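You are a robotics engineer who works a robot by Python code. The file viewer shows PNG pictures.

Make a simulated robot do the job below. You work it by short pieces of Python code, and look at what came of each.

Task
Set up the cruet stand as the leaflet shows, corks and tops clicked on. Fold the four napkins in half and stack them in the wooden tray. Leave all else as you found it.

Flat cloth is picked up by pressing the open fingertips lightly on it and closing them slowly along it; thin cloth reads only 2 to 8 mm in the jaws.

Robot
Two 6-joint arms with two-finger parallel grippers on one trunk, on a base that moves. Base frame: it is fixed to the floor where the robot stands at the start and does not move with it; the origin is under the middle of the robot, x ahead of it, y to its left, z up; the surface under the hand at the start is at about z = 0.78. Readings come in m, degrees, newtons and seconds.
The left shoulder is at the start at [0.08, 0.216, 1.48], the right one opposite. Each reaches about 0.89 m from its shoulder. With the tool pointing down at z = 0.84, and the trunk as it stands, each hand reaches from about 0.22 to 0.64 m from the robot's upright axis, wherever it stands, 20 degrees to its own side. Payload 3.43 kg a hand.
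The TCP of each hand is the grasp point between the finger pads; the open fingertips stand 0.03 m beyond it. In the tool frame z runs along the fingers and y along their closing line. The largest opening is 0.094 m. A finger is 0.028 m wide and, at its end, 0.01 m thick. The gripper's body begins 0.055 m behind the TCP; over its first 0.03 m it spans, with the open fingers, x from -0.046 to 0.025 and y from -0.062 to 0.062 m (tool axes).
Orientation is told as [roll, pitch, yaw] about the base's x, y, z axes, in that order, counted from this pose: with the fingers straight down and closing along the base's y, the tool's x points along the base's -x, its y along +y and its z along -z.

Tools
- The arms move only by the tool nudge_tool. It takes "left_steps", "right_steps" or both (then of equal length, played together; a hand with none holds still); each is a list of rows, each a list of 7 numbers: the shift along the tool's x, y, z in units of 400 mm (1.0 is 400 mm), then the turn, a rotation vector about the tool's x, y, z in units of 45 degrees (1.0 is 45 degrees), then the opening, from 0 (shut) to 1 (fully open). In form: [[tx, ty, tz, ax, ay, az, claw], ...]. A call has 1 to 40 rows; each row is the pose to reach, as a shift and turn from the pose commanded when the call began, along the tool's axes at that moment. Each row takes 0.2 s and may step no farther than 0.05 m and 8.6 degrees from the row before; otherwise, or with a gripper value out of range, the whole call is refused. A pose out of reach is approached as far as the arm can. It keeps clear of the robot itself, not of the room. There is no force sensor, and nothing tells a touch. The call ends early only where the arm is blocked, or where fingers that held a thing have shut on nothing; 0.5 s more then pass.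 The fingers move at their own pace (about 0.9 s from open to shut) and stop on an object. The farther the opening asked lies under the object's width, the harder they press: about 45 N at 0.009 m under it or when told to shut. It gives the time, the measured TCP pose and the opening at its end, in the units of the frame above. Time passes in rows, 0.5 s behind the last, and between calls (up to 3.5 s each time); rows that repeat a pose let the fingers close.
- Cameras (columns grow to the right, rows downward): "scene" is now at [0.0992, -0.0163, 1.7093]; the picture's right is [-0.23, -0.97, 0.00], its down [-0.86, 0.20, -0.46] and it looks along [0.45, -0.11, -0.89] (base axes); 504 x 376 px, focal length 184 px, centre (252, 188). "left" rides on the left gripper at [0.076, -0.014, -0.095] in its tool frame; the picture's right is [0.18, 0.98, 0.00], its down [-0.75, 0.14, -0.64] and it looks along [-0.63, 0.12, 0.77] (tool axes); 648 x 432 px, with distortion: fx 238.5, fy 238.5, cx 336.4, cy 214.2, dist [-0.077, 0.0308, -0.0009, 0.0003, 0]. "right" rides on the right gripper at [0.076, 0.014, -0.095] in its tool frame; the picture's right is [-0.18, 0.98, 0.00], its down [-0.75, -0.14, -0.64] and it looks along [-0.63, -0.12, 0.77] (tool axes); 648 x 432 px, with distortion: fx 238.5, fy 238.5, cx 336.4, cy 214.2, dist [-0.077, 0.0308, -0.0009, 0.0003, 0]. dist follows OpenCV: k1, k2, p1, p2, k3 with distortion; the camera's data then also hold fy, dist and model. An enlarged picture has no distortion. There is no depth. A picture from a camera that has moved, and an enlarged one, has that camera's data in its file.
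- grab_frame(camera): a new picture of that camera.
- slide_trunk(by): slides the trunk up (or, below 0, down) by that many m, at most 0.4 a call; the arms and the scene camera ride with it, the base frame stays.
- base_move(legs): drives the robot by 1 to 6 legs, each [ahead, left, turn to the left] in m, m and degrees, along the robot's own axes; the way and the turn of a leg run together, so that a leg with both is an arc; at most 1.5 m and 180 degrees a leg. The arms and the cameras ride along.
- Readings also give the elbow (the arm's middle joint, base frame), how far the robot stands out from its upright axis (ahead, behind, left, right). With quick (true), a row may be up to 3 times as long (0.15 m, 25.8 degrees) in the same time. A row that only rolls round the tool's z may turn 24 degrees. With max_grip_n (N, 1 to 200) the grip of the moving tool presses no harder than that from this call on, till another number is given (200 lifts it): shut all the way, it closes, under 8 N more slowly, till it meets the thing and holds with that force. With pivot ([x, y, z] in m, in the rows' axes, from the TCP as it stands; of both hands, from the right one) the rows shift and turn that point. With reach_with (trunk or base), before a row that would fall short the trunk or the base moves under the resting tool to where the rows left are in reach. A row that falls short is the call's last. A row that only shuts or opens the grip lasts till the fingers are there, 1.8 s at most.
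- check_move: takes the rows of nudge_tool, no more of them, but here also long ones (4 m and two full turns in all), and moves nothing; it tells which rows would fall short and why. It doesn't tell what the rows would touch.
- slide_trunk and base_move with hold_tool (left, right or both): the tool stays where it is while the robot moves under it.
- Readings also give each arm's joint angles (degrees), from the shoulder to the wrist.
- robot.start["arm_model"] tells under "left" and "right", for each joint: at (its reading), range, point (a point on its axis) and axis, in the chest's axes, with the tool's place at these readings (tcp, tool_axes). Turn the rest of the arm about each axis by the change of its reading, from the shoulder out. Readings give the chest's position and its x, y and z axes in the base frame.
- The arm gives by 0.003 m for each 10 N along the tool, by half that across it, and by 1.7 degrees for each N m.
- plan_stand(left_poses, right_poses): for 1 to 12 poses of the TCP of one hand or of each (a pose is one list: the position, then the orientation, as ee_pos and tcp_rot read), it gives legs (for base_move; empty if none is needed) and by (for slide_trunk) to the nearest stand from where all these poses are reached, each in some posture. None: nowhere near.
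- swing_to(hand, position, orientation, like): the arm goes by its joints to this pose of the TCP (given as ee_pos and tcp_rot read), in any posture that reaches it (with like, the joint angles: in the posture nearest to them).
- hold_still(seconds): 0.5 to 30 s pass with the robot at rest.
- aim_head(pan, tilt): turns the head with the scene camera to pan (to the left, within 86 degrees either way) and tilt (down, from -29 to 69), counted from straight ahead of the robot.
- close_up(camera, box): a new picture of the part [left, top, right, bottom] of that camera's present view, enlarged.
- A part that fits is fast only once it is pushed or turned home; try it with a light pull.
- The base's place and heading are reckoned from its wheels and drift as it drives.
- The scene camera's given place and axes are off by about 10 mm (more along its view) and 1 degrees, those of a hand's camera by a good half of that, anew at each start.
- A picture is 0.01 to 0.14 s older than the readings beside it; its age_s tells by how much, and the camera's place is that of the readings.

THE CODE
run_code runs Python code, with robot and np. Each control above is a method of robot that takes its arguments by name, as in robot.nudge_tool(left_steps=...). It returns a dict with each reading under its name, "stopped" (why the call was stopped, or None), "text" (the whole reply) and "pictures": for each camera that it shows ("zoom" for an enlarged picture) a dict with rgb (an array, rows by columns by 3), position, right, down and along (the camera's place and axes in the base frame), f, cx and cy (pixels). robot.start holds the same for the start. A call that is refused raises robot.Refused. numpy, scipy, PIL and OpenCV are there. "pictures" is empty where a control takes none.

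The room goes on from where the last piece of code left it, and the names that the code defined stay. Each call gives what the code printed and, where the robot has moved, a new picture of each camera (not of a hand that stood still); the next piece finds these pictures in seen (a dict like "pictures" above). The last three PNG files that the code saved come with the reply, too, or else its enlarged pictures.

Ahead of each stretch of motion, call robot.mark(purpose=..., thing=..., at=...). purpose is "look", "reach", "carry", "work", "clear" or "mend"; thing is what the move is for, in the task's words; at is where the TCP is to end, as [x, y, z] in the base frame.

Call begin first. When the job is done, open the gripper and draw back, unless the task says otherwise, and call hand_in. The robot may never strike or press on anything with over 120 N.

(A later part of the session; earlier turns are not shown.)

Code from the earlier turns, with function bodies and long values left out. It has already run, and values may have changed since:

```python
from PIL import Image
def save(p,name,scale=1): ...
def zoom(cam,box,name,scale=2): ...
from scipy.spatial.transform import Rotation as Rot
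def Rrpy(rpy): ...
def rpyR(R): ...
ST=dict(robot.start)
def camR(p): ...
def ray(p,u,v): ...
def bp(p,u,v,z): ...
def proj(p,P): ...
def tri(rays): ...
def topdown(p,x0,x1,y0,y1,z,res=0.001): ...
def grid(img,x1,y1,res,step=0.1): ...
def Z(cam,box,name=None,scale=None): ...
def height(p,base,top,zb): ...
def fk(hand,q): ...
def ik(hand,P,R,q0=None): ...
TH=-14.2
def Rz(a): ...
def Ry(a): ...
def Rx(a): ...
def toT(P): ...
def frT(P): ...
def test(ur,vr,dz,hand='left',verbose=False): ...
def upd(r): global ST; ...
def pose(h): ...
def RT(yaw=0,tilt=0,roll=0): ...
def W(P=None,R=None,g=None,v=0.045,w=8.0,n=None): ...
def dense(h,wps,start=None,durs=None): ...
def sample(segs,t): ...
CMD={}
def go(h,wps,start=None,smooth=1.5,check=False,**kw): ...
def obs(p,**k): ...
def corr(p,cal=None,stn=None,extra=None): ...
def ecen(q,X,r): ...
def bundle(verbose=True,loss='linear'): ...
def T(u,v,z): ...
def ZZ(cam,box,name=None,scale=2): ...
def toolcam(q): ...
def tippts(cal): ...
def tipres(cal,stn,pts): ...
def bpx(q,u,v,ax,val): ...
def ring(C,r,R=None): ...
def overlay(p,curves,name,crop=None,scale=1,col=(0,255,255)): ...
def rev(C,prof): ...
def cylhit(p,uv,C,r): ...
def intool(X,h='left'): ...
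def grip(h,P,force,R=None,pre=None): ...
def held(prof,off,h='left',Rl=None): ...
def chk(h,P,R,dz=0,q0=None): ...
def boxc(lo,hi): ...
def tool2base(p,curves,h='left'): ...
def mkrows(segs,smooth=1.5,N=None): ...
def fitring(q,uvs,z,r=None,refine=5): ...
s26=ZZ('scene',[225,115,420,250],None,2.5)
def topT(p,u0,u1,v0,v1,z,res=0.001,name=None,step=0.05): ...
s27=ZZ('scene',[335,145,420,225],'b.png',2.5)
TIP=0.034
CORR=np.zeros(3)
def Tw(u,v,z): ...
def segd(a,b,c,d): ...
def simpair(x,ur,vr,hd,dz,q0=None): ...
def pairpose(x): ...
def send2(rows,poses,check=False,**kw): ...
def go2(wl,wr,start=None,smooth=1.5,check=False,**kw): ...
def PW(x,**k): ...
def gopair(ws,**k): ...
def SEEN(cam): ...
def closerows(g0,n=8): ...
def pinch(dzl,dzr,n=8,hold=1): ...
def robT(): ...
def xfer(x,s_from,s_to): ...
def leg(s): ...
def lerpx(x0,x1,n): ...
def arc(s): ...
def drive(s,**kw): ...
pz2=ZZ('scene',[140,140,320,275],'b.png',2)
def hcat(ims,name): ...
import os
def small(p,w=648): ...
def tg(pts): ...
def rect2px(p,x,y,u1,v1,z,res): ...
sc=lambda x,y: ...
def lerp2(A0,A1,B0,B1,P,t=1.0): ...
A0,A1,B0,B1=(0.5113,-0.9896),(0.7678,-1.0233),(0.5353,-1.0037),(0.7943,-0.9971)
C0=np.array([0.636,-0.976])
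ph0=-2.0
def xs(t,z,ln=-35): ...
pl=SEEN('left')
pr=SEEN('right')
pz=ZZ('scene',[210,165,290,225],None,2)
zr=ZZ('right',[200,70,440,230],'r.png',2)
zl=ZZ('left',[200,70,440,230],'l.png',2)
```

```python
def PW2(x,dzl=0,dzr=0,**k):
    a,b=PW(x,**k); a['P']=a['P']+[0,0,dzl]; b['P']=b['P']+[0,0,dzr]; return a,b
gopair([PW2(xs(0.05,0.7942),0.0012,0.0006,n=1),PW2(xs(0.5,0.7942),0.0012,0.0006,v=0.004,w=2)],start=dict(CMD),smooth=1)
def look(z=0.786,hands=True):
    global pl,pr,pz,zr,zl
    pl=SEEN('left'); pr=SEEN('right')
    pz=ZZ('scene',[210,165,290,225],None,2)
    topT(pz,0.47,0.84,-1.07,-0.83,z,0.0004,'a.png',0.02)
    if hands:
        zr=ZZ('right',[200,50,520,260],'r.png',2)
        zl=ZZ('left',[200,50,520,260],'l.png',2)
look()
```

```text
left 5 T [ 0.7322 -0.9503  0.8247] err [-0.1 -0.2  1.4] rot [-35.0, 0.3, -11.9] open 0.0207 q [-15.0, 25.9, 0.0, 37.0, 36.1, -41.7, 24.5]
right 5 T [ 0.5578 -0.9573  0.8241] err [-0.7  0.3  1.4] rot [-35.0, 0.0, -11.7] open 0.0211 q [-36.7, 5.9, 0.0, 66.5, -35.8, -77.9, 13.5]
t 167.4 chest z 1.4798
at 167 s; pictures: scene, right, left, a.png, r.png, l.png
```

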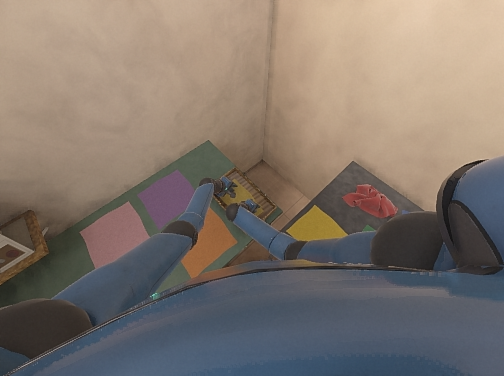

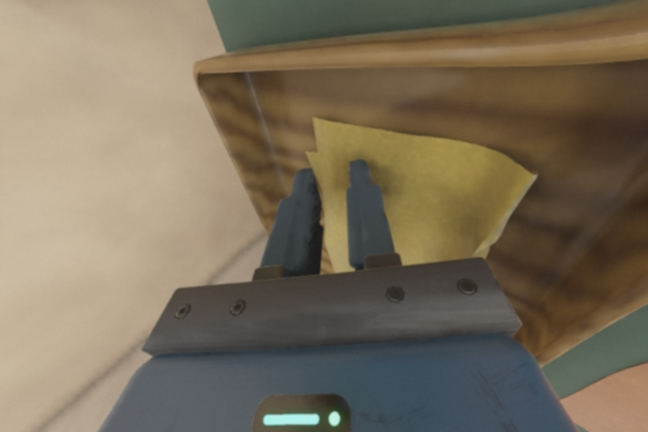

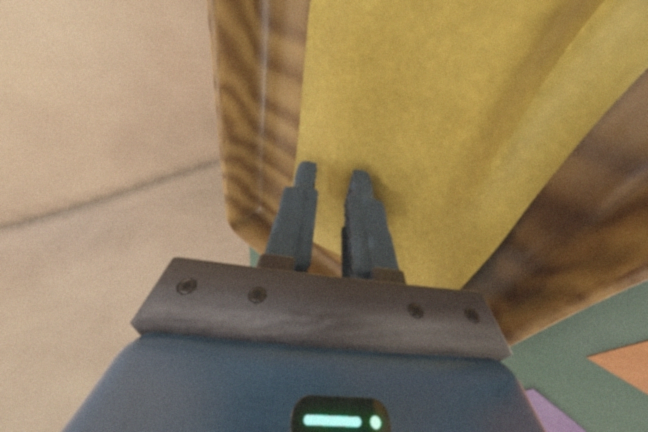

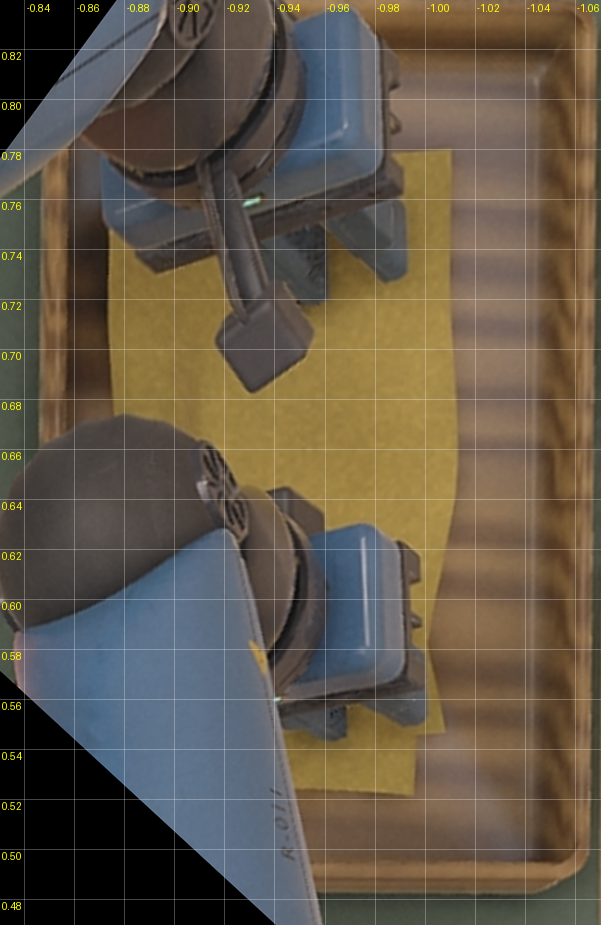

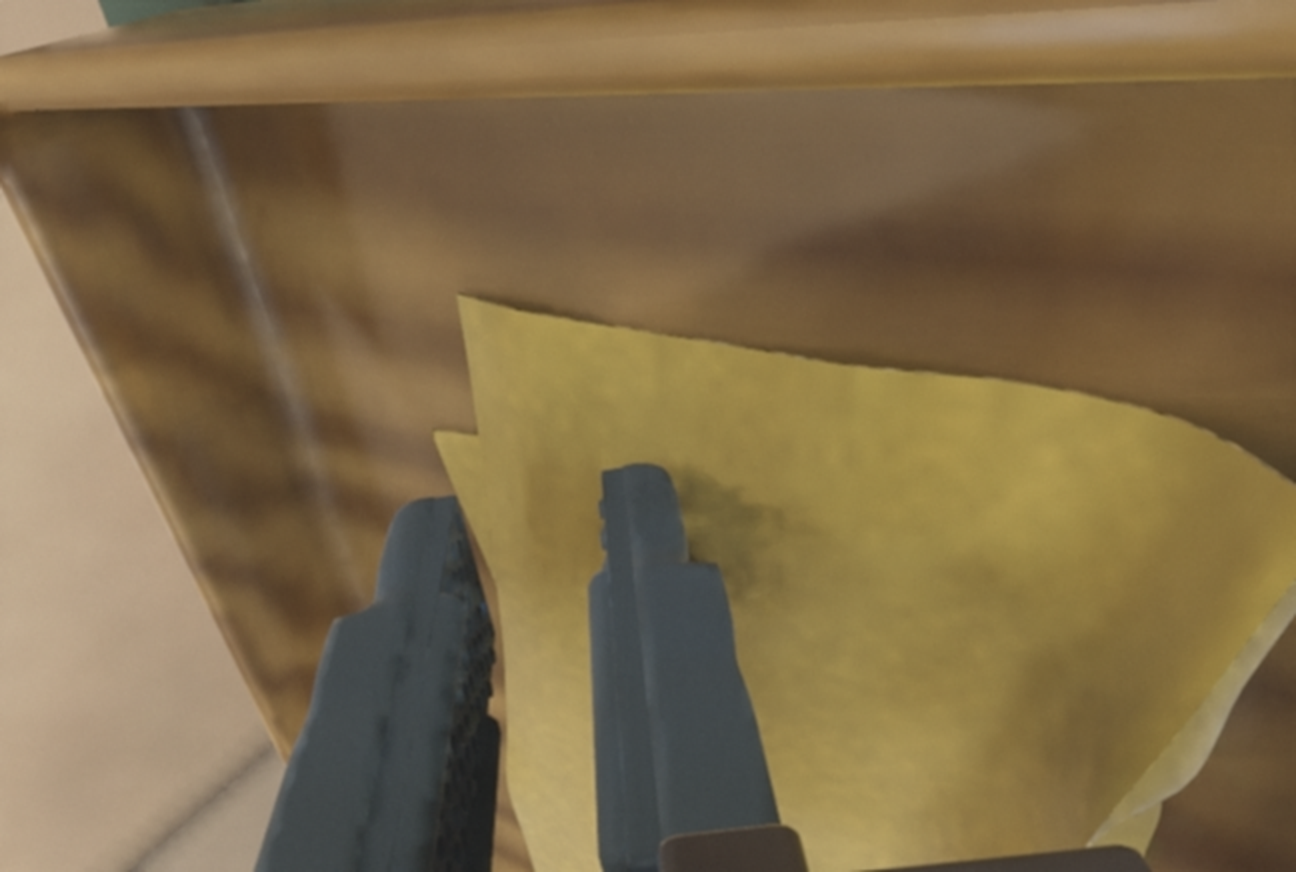

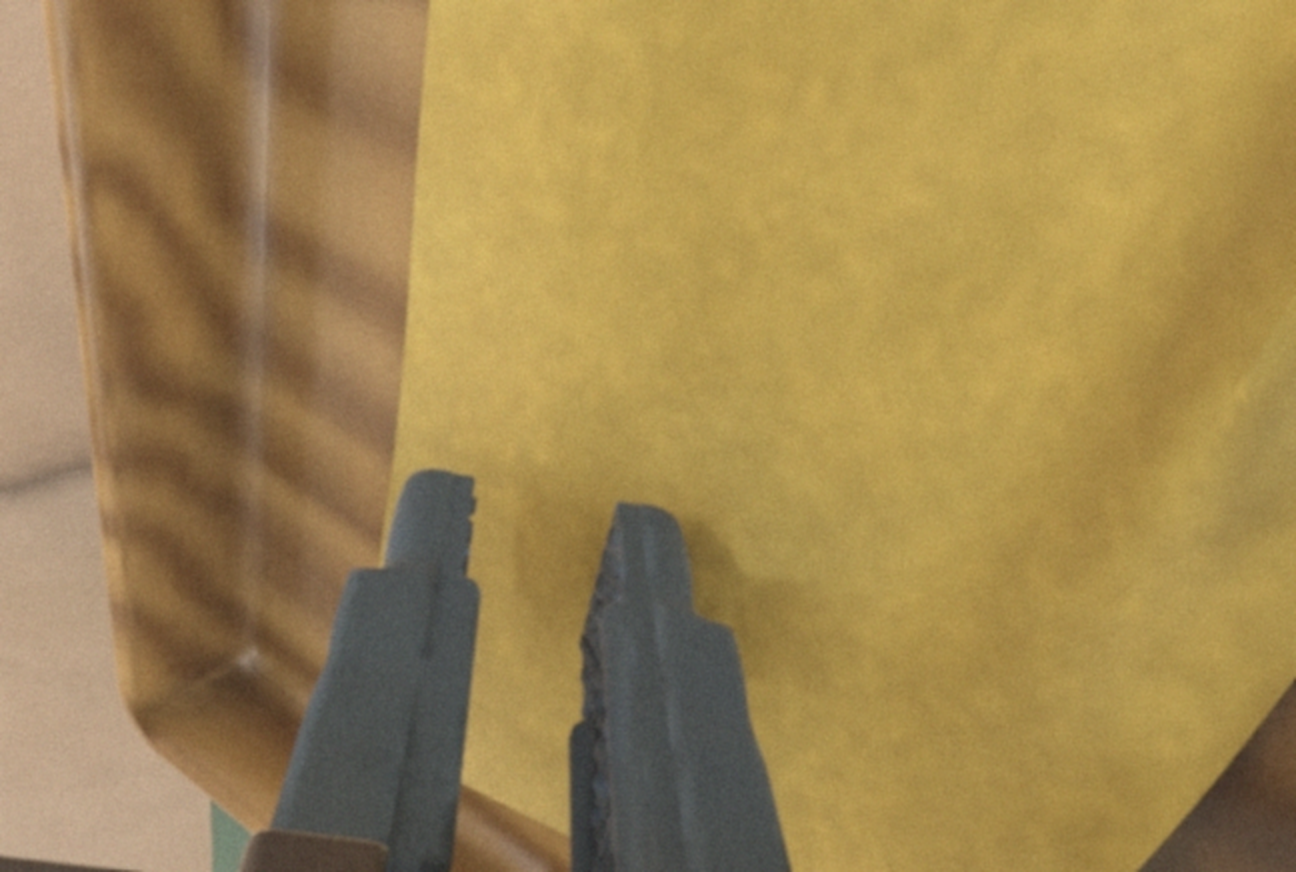

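```python
def HP(u,v,z,phi=0,lean=0,tilt=0):
    e=Rz(TH+CORR[2]+phi)@[1,0,0]; L=Rot.from_rotvec(e*np.radians(lean)).as_matrix(); R=L@RT(phi+CORR[2],tilt); return Tw(u,v,z)-TIP*R[:,2],R
for a in [(0.738,-1.019,0.797,0,-35),(0.738,-1.019,0.797,0,-42),(0.738,-1.019,0.797,15,-42),(0.762,-1.002,0.797,6,-42),(0.738,-1.019,0.797,0,-46),(0.762,-1.002,0.797,6,-46)]:
    print(a,chk('left',*HP(*a),q0=ST['left_joint angles']),chk('left',*HP(*a),dz=-0.05,q0=ST['left_joint angles']))
```

```text
(0.738, -1.019, 0.797, 0, -35) (array([-18.7,  39.6,   0. ,  12.5,  44.2, -31. ,  14.9]), 13.0, np.float64(10.5)) (array([-18.2,  30.1,   0. ,  40. ,  31.4, -47.1,  31.3]), 0.0, np.float64(38.0))
(0.738, -1.019, 0.797, 0, -42) (array([-17. ,  37.7,   0. ,  12.5,  59.8, -29.9,  -0.5]), 13.9, np.float64(10.5)) (array([-16.4,  27.9,   0. ,  40.2,  42.2, -43.3,  21.4]), 0.0, np.float64(38.2))
(0.738, -1.019, 0.797, 15, -42) (array([-20.6,  34.5,   0. ,  16.6,  54.5, -19.8,  18.6]), 0.0, np.float64(14.6)) (array([-20.6,  21.8,   0. ,  50.2,  28. , -36. ,  48.2]), 0.0, np.float64(48.2))
(0.762, -1.002, 0.797, 6, -42) (array([-14.9,  37.4,   0. ,  12.5,  60.4, -27.7,   1.7]), 10.1, np.float64(10.5)) (array([-14.5,  26.1,   0. ,  43.2,  39.6, -41.8,  26.8]), 0.0, np.float64(41.2))
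(0.738, -1.019, 0.797, 0, -46) (array([-16.2,  36.6,   0. ,  12.5,  68.7, -30.1,  -9.2]), 16.1, np.float64(10.5)) (array([-15.4,  27.3,   0. ,  38.8,  49.7, -41.4,  14.2]), 0.0, np.float64(36.8))
(0.762, -1.002, 0.797, 6, -46) (array([-14.1,  36.2,   0. ,  12.5,  70.3, -27.8,  -8. ]), 12.1, np.float64(10.5)) (array([-13.5,  25.3,   0. ,  42.3,  47.1, -39.6,  19.7]), 0.0, np.float64(40.3))
at 167 s; pictures: none, as the robot has not moved
```

```python
xa=xs(0.5,0.7942); xb=list(xa); xb[0]-=0.02; xc=list(xb); xc[2]=0.812
gopair([PW2(xb,0.0012,0.0006,v=0.006),PW2(xb,0.0012,0.0006,n=1),PW(xc,v=0.012)],start=dict(CMD),smooth=1)
r=upd(robot.slide_trunk(by=-0.05,hold_tool='both')); print(ST['chest position'],ST['clock'],[np.round(toT(pose(h)[0]-CMD[h][0])*1000,1) for h in CMD])
look()
```

```text
left 7 T [ 0.712  -0.9495  0.8398] err [-0.4  0.6 -0.1] rot [-35.0, 0.2, -11.8] open 0.0211 q [-16.9, 19.5, 0.0, 50.6, 31.1, -46.7, 32.4]
right 7 T [ 0.538  -0.9582  0.8398] err [-0.5 -0.6 -0.1] rot [-34.9, 0.0, -11.7] open 0.0211 q [-36.9, 1.3, 0.0, 75.1, -35.3, -81.4, 11.4]
t 169.3 chest z 1.4798
[0.0609, -0.6919, 1.4297] 170.7 [array([0.3, 0.5, 0. ]), array([-0. , -0.2,  0.7])]
at 171 s; pictures: scene, right, left, a.png, r.png, l.png
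```

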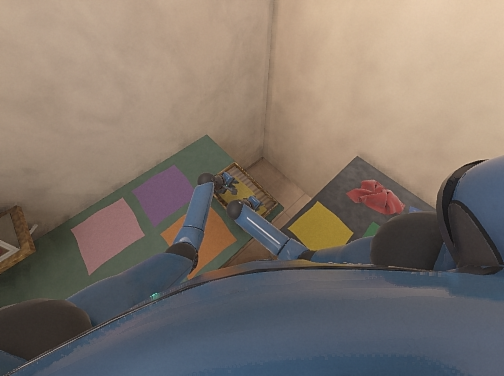

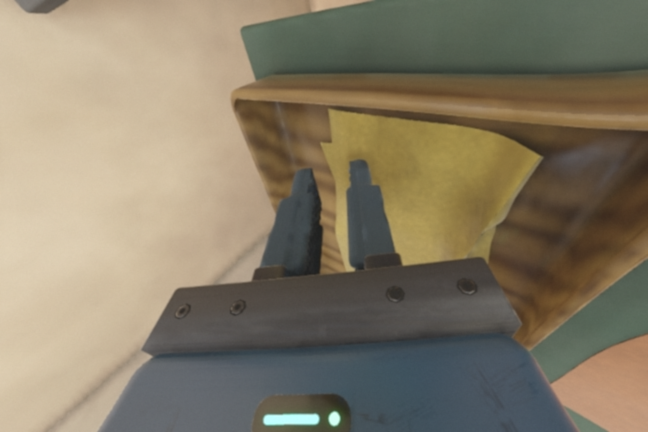

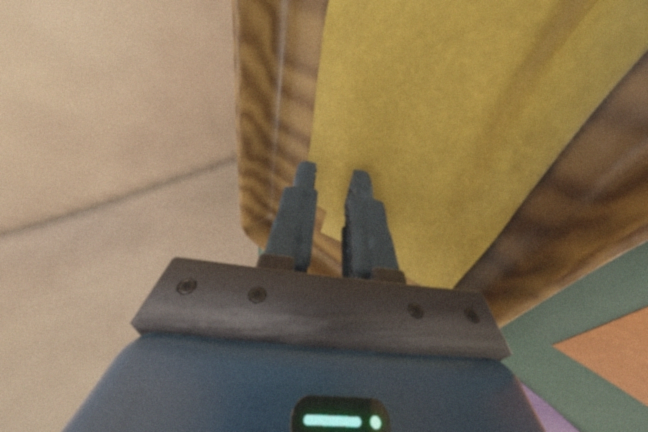

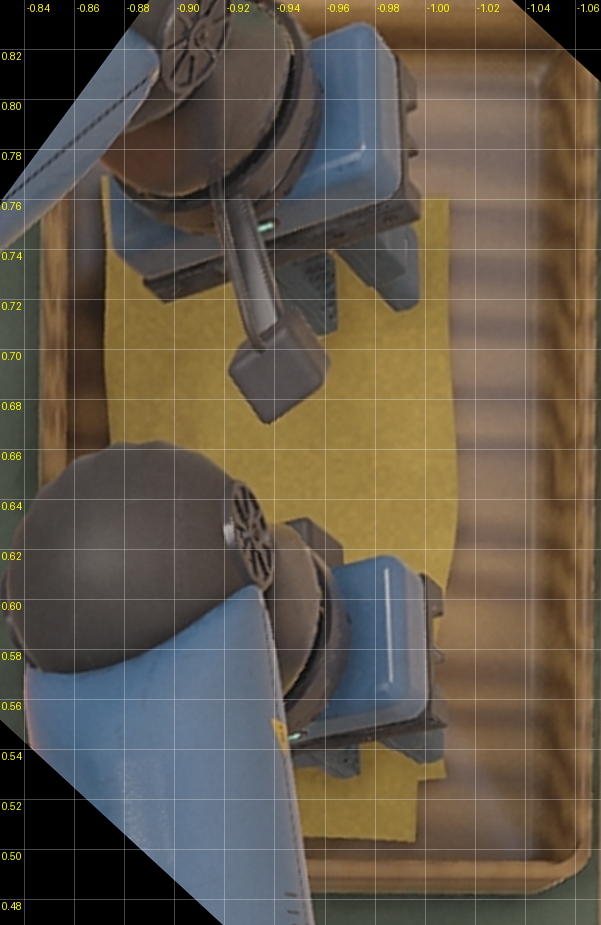

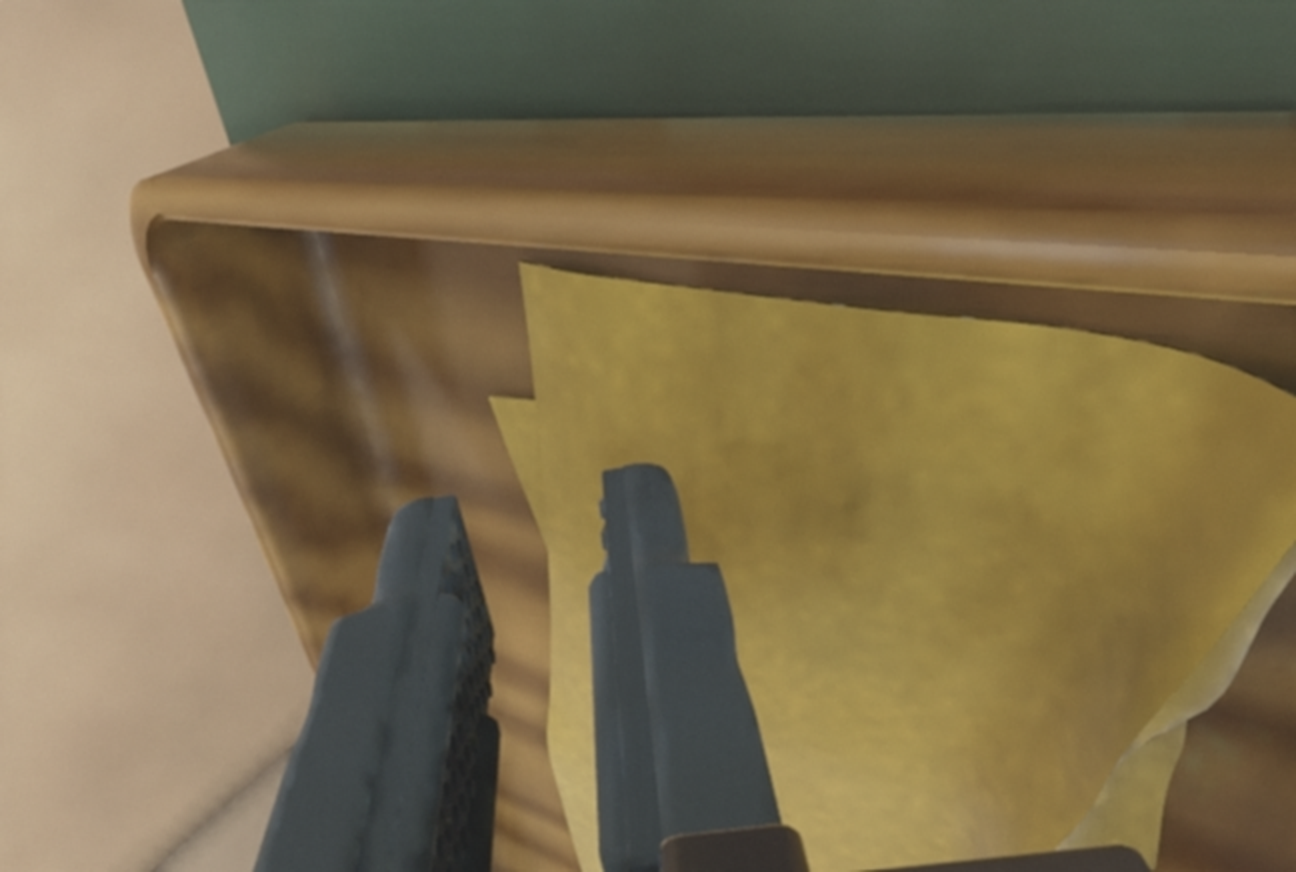

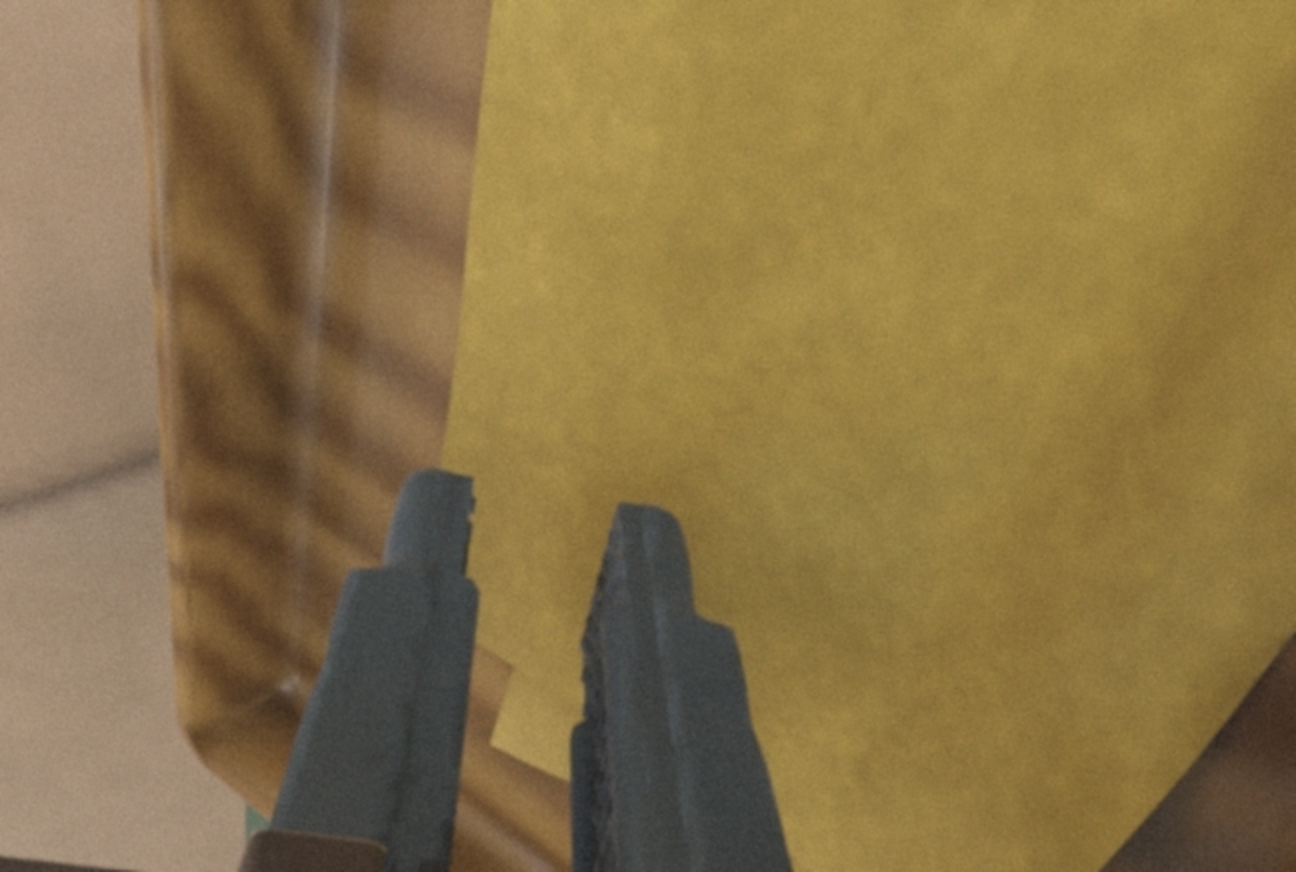

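```python
for uv in [(492,745),(514,667)]: print(toT(bp(corr(zl),*uv,0.786)))
robot.mark(purpose='mend',thing='yellow napkin',at=[float(x) for x in HP(0.766,-1.006,0.7945,6,-35)[0]])
go('left',[W(*HP(0.741,-1.017,0.807,0,-35),v=0.025),W(*HP(0.741,-1.018,0.7943,0,-35),v=0.006),W(n=1.0),W(*HP(0.756,-1.012,0.7943,4,-35),v=0.004,w=2)],start=CMD['left'],smooth=1)
look()
```

```text
[ 0.7857 -0.9826  0.786 ]
[ 0.7603 -0.9821  0.786 ]
left rows 11 T [ 0.7543 -0.9935  0.8245] err [-0.3731 -0.9839  2.3488] rot [-35.2, 0.0, -10.3] open 0.0207 q [-17.0, 30.4, 0.0, 39.5, 30.7, -45.5, 33.9] t 173.1
at 173 s; pictures: scene, left, a.png, r.png, l.png
```

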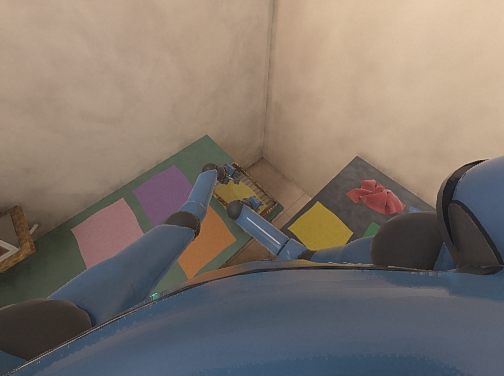

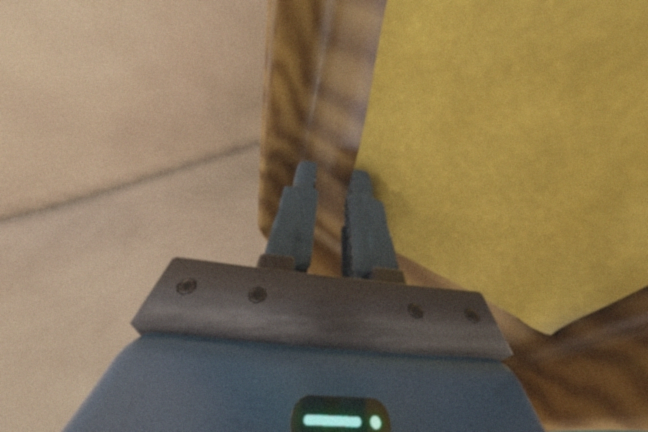

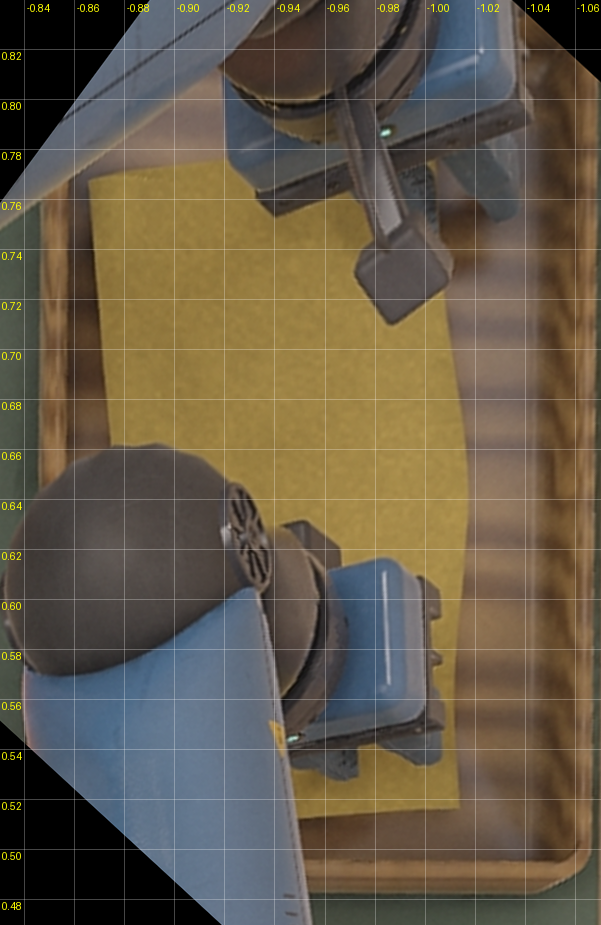

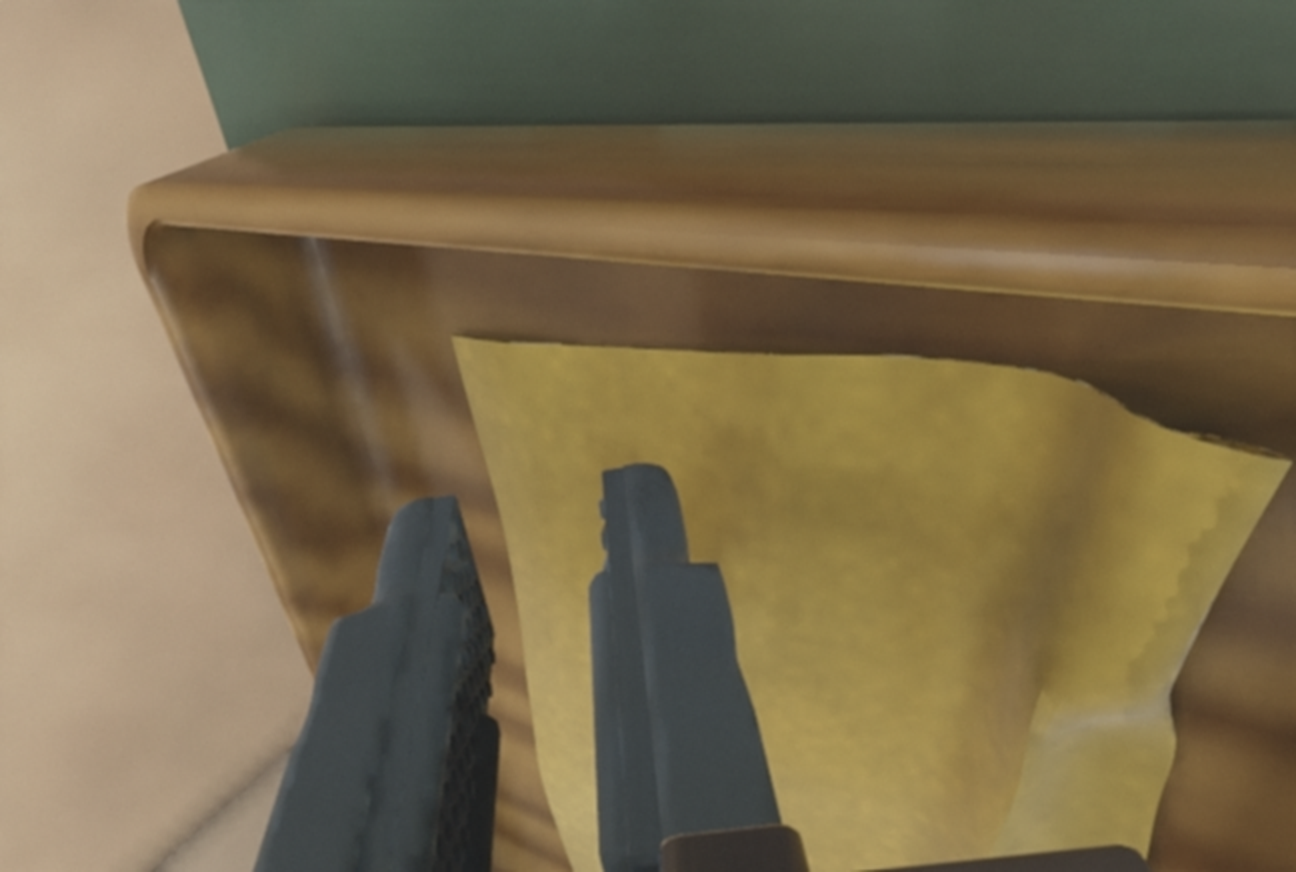

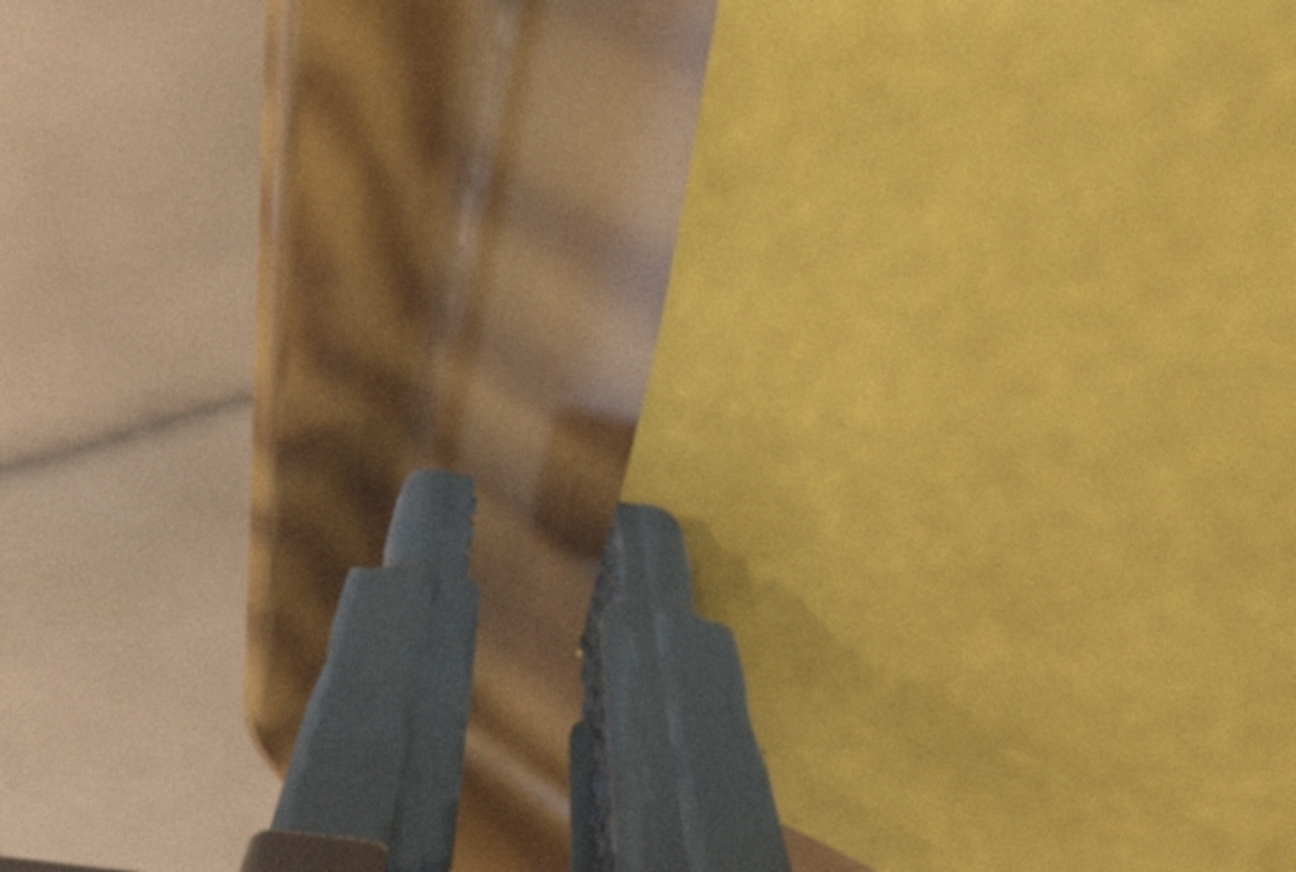

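```python
go('left',[W(*HP(0.767,-1.002,0.795,4.8,-35),v=0.004,w=2),W(n=1.0),W(*HP(0.765,-0.996,0.812,4.8,-35),v=0.012),W(*HP(0.74,-0.95,0.85,8,-30),v=0.03)],start=CMD['left'],smooth=1)
look()
```

```text
left rows 10 T [ 0.7372 -0.9332  0.8797] err [-0.3963  0.0028  0.2551] rot [-29.9, -0.1, -6.0] open 0.0211 q [-15.5, 15.7, 0.0, 75.0, 18.6, -66.8, 50.0] t 175.6
at 176 s; pictures: scene, left, a.png, r.png, l.png
```

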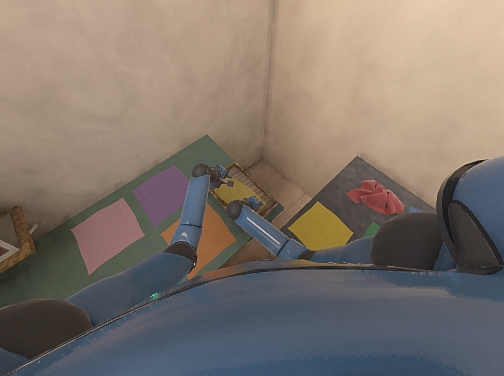

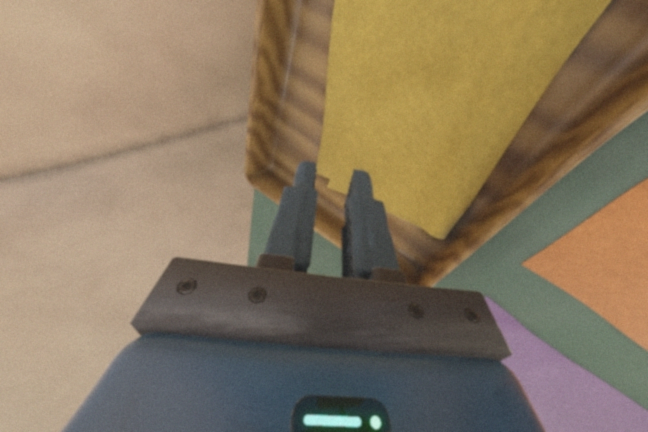

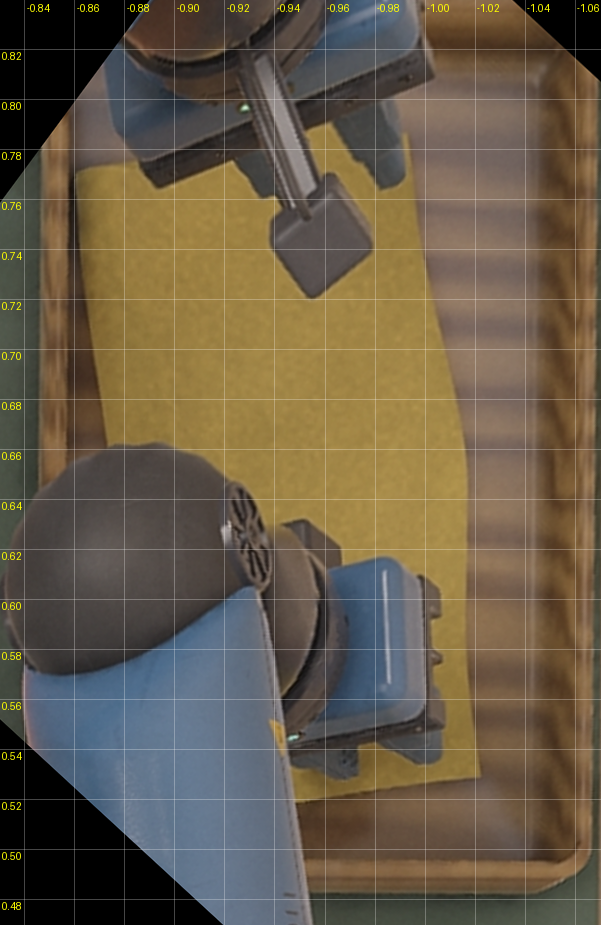

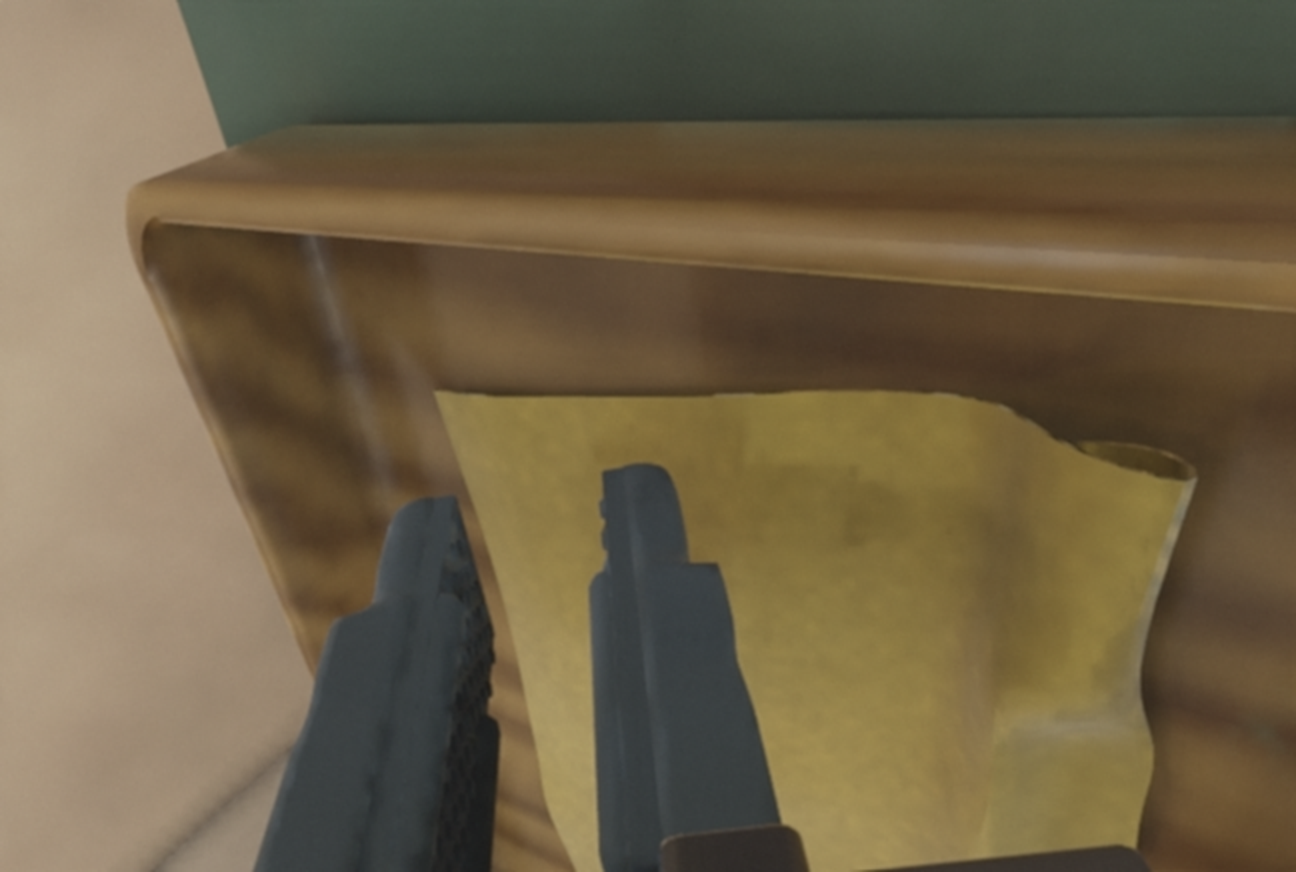

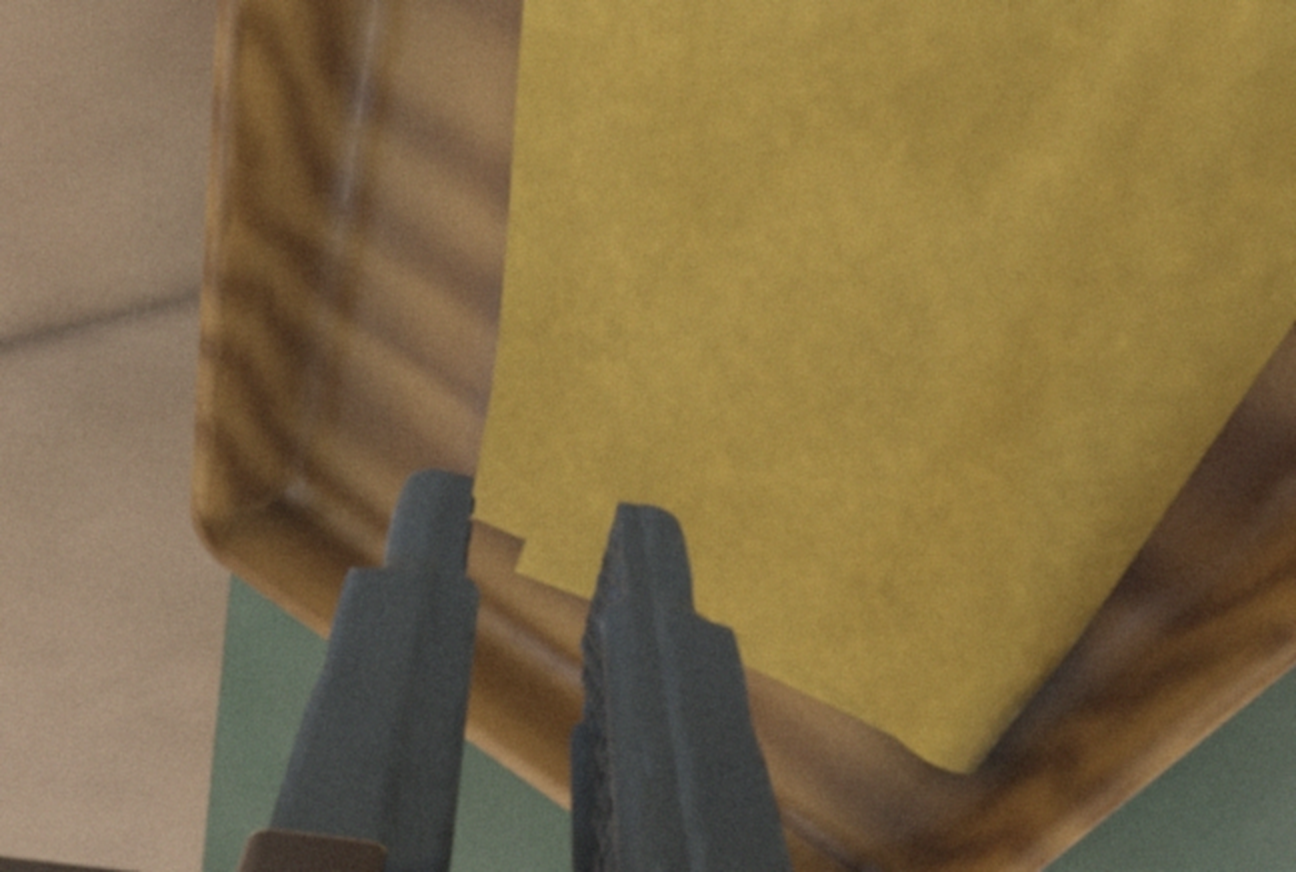

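```python
for uv in [(515,573),(525,540),(470,519),(968,773)]: print(np.round(toT(bp(corr(zl),*uv,0.786)),4))
for uv in [(435,391),(1195,478)]: print(np.round(toT(bp(corr(zr),*uv,0.786)),4))
po=ZZ('scene',[150,190,250,290],None,2)
topT(po,0.46,0.80,-0.84,-0.48,0.7785,0.0005,'a.png',0.02)
ims=[]
for p in (pz2,s26,s27):
    topT(p,0.46,0.80,-0.84,-0.48,0.7785,0.0007,'t.png',0.02); ims.append(Image.open('t.png').copy())
hcat(ims,'b.png'); os.remove('t.png')
```

```text
[ 0.7949 -0.9768  0.786 ]
[ 0.7842 -0.9773  0.786 ]
[ 0.788  -0.9934  0.786 ]
[ 0.7729 -0.8616  0.786 ]
[ 0.5308 -1.0228  0.786 ]
[ 0.524  -0.8946  0.786 ]
at 176 s; pictures: a.png, b.png
```

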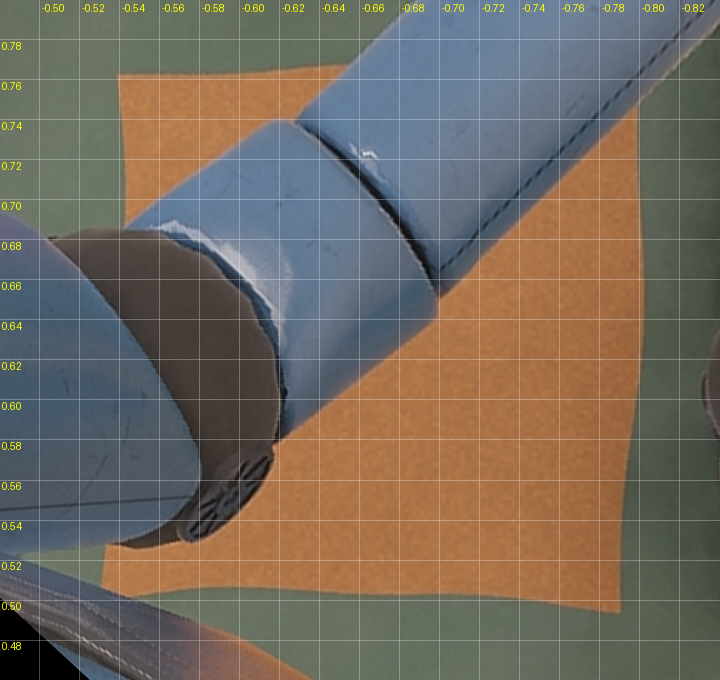

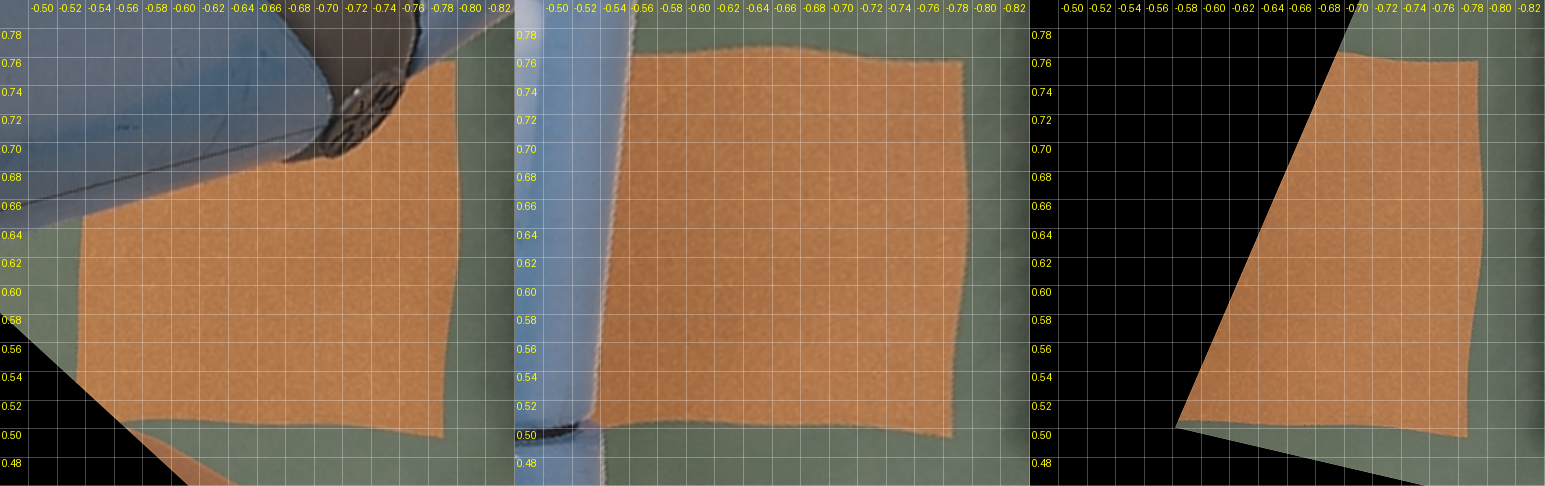

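```python
XO=[0.629,-0.670,0.7845,88.9,0,0.108]
G0=0.038
path=[[0.642,-0.945,0.848,10,-28,0.101],[0.640,-0.88,0.858,32,-19,0.104],[0.635,-0.79,0.855,56,-10,0.106],[0.630,-0.70,0.825,80,-2,0.108],[0.629,-0.672,0.797,88.9,0,0.108],XO]
for x in path: print(x,simpair(x,*robT(),-0.05))
ws=[PW(path[0],v=0.03)]+[PW(x,v=0.045,w=8,g=g) for x,g in zip(path[1:4],(0.026,0.032,G0))]+[PW(path[4],v=0.025,w=6,g=G0),PW(XO,v=0.008,g=G0)]
r=gopair(ws,start=dict(CMD),check=True)
if 'every row' in r['text']:
    robot.mark(purpose='reach',thing='orange napkin',at=[float(x) for x in pairpose(XO)['right'][0]])
    gopair(ws,start=dict(CMD))
    def lookp(box,u0,v0,z=0.7785,tag=''):
        global pl,pr,pz,zr,zl
        pl=SEEN('left'); pr=SEEN('right'); pz=ZZ('scene',box,None,2); ims=[]
        for p in (pz,pl,pr):
            topT(p,u0-0.17,u0+0.17,v0-0.17,v0+0.17,z,0.0006,'t.png',0.02); ims.append(Image.open('t.png').copy())
        hcat(ims,'a.png'); os.remove('t.png')
        return pz,pl,pr
    O0=lookp([150,190,250,290],0.63,-0.67)
```

```text
[0.642, -0.945, 0.848, 10, -28, 0.101] ({'left': ([-14, 14, 0, 78, 17, -69, 51], 0.0, np.float64(45.8)), 'right': ([-35, -3, 0, 98, -28, -92, -7], 0.0, np.float64(22.5))}, np.float64(0.164), [np.float64(1.09), np.float64(1.07)])
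[0.64, -0.88, 0.858, 32, -19, 0.104] ({'left': ([-11, 3, 0, 96, 5, -81, 73], 0.0, np.float64(34.1)), 'right': ([-33, -5, 0, 105, -16, -90, -31], 0.0, np.float64(24.8))}, np.float64(0.199), [np.float64(1.07), np.float64(1.07)])
[0.635, -0.79, 0.855, 56, -10, 0.106] ({'left': ([-3, -8, 0, 109, 0, -91, 90], 0.0, np.float64(24.0)), 'right': ([-35, 0, 0, 101, -6, -93, -52], 0.0, np.float64(22.1))}, np.float64(0.212), [np.float64(1.07), np.float64(1.07)])
[0.63, -0.7, 0.825, 80, -2, 0.108] ({'left': ([11, -17, 0, 112, 0, -93, 99], 0.0, np.float64(21.9)), 'right': ([-41, 11, 0, 83, -1, -92, -69], 0.0, np.float64(23.3))}, np.float64(0.216), [np.float64(1.07), np.float64(1.08)])
[0.629, -0.672, 0.797, 88.9, 0, 0.108] ({'left': ([17, -19, 0, 109, 0, -90, 102], 0.0, np.float64(25.5)), 'right': ([-43, 16, 0, 70, 0, -87, -76], 0.0, np.float64(28.5))}, np.float64(0.216), [np.float64(1.08), np.float64(1.09)])
[0.629, -0.67, 0.7845, 88.9, 0, 0.108] ({'left': ([17, -19, 0, 106, 0, -87, 102], 0.0, np.float64(27.7)), 'right': ([-44, 17, 0, 67, 0, -84, -75], 0.0, np.float64(31.0))}, np.float64(0.216), [np.float64(1.08), np.float64(1.09)])
16 every row is in reach
left 16 T [ 0.631  -0.5621  0.8186] err [-0.1 -0.1  0.1] rot [0.1, 0.1, 74.8] open 0.039 q [16.9, -19.2, 0.0, 106.5, 0.1, -87.4, 102.2]
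right 16 T [ 0.627  -0.778   0.8186] err [0.1 0.  0.1] rot [0.2, 0.2, 74.7] open 0.0394 q [-43.6, 16.4, 0.0, 67.8, -0.2, -84.4, -75.4]
t 179.3 chest z 1.4297
at 179 s; pictures: scene, right, left, a.png
```

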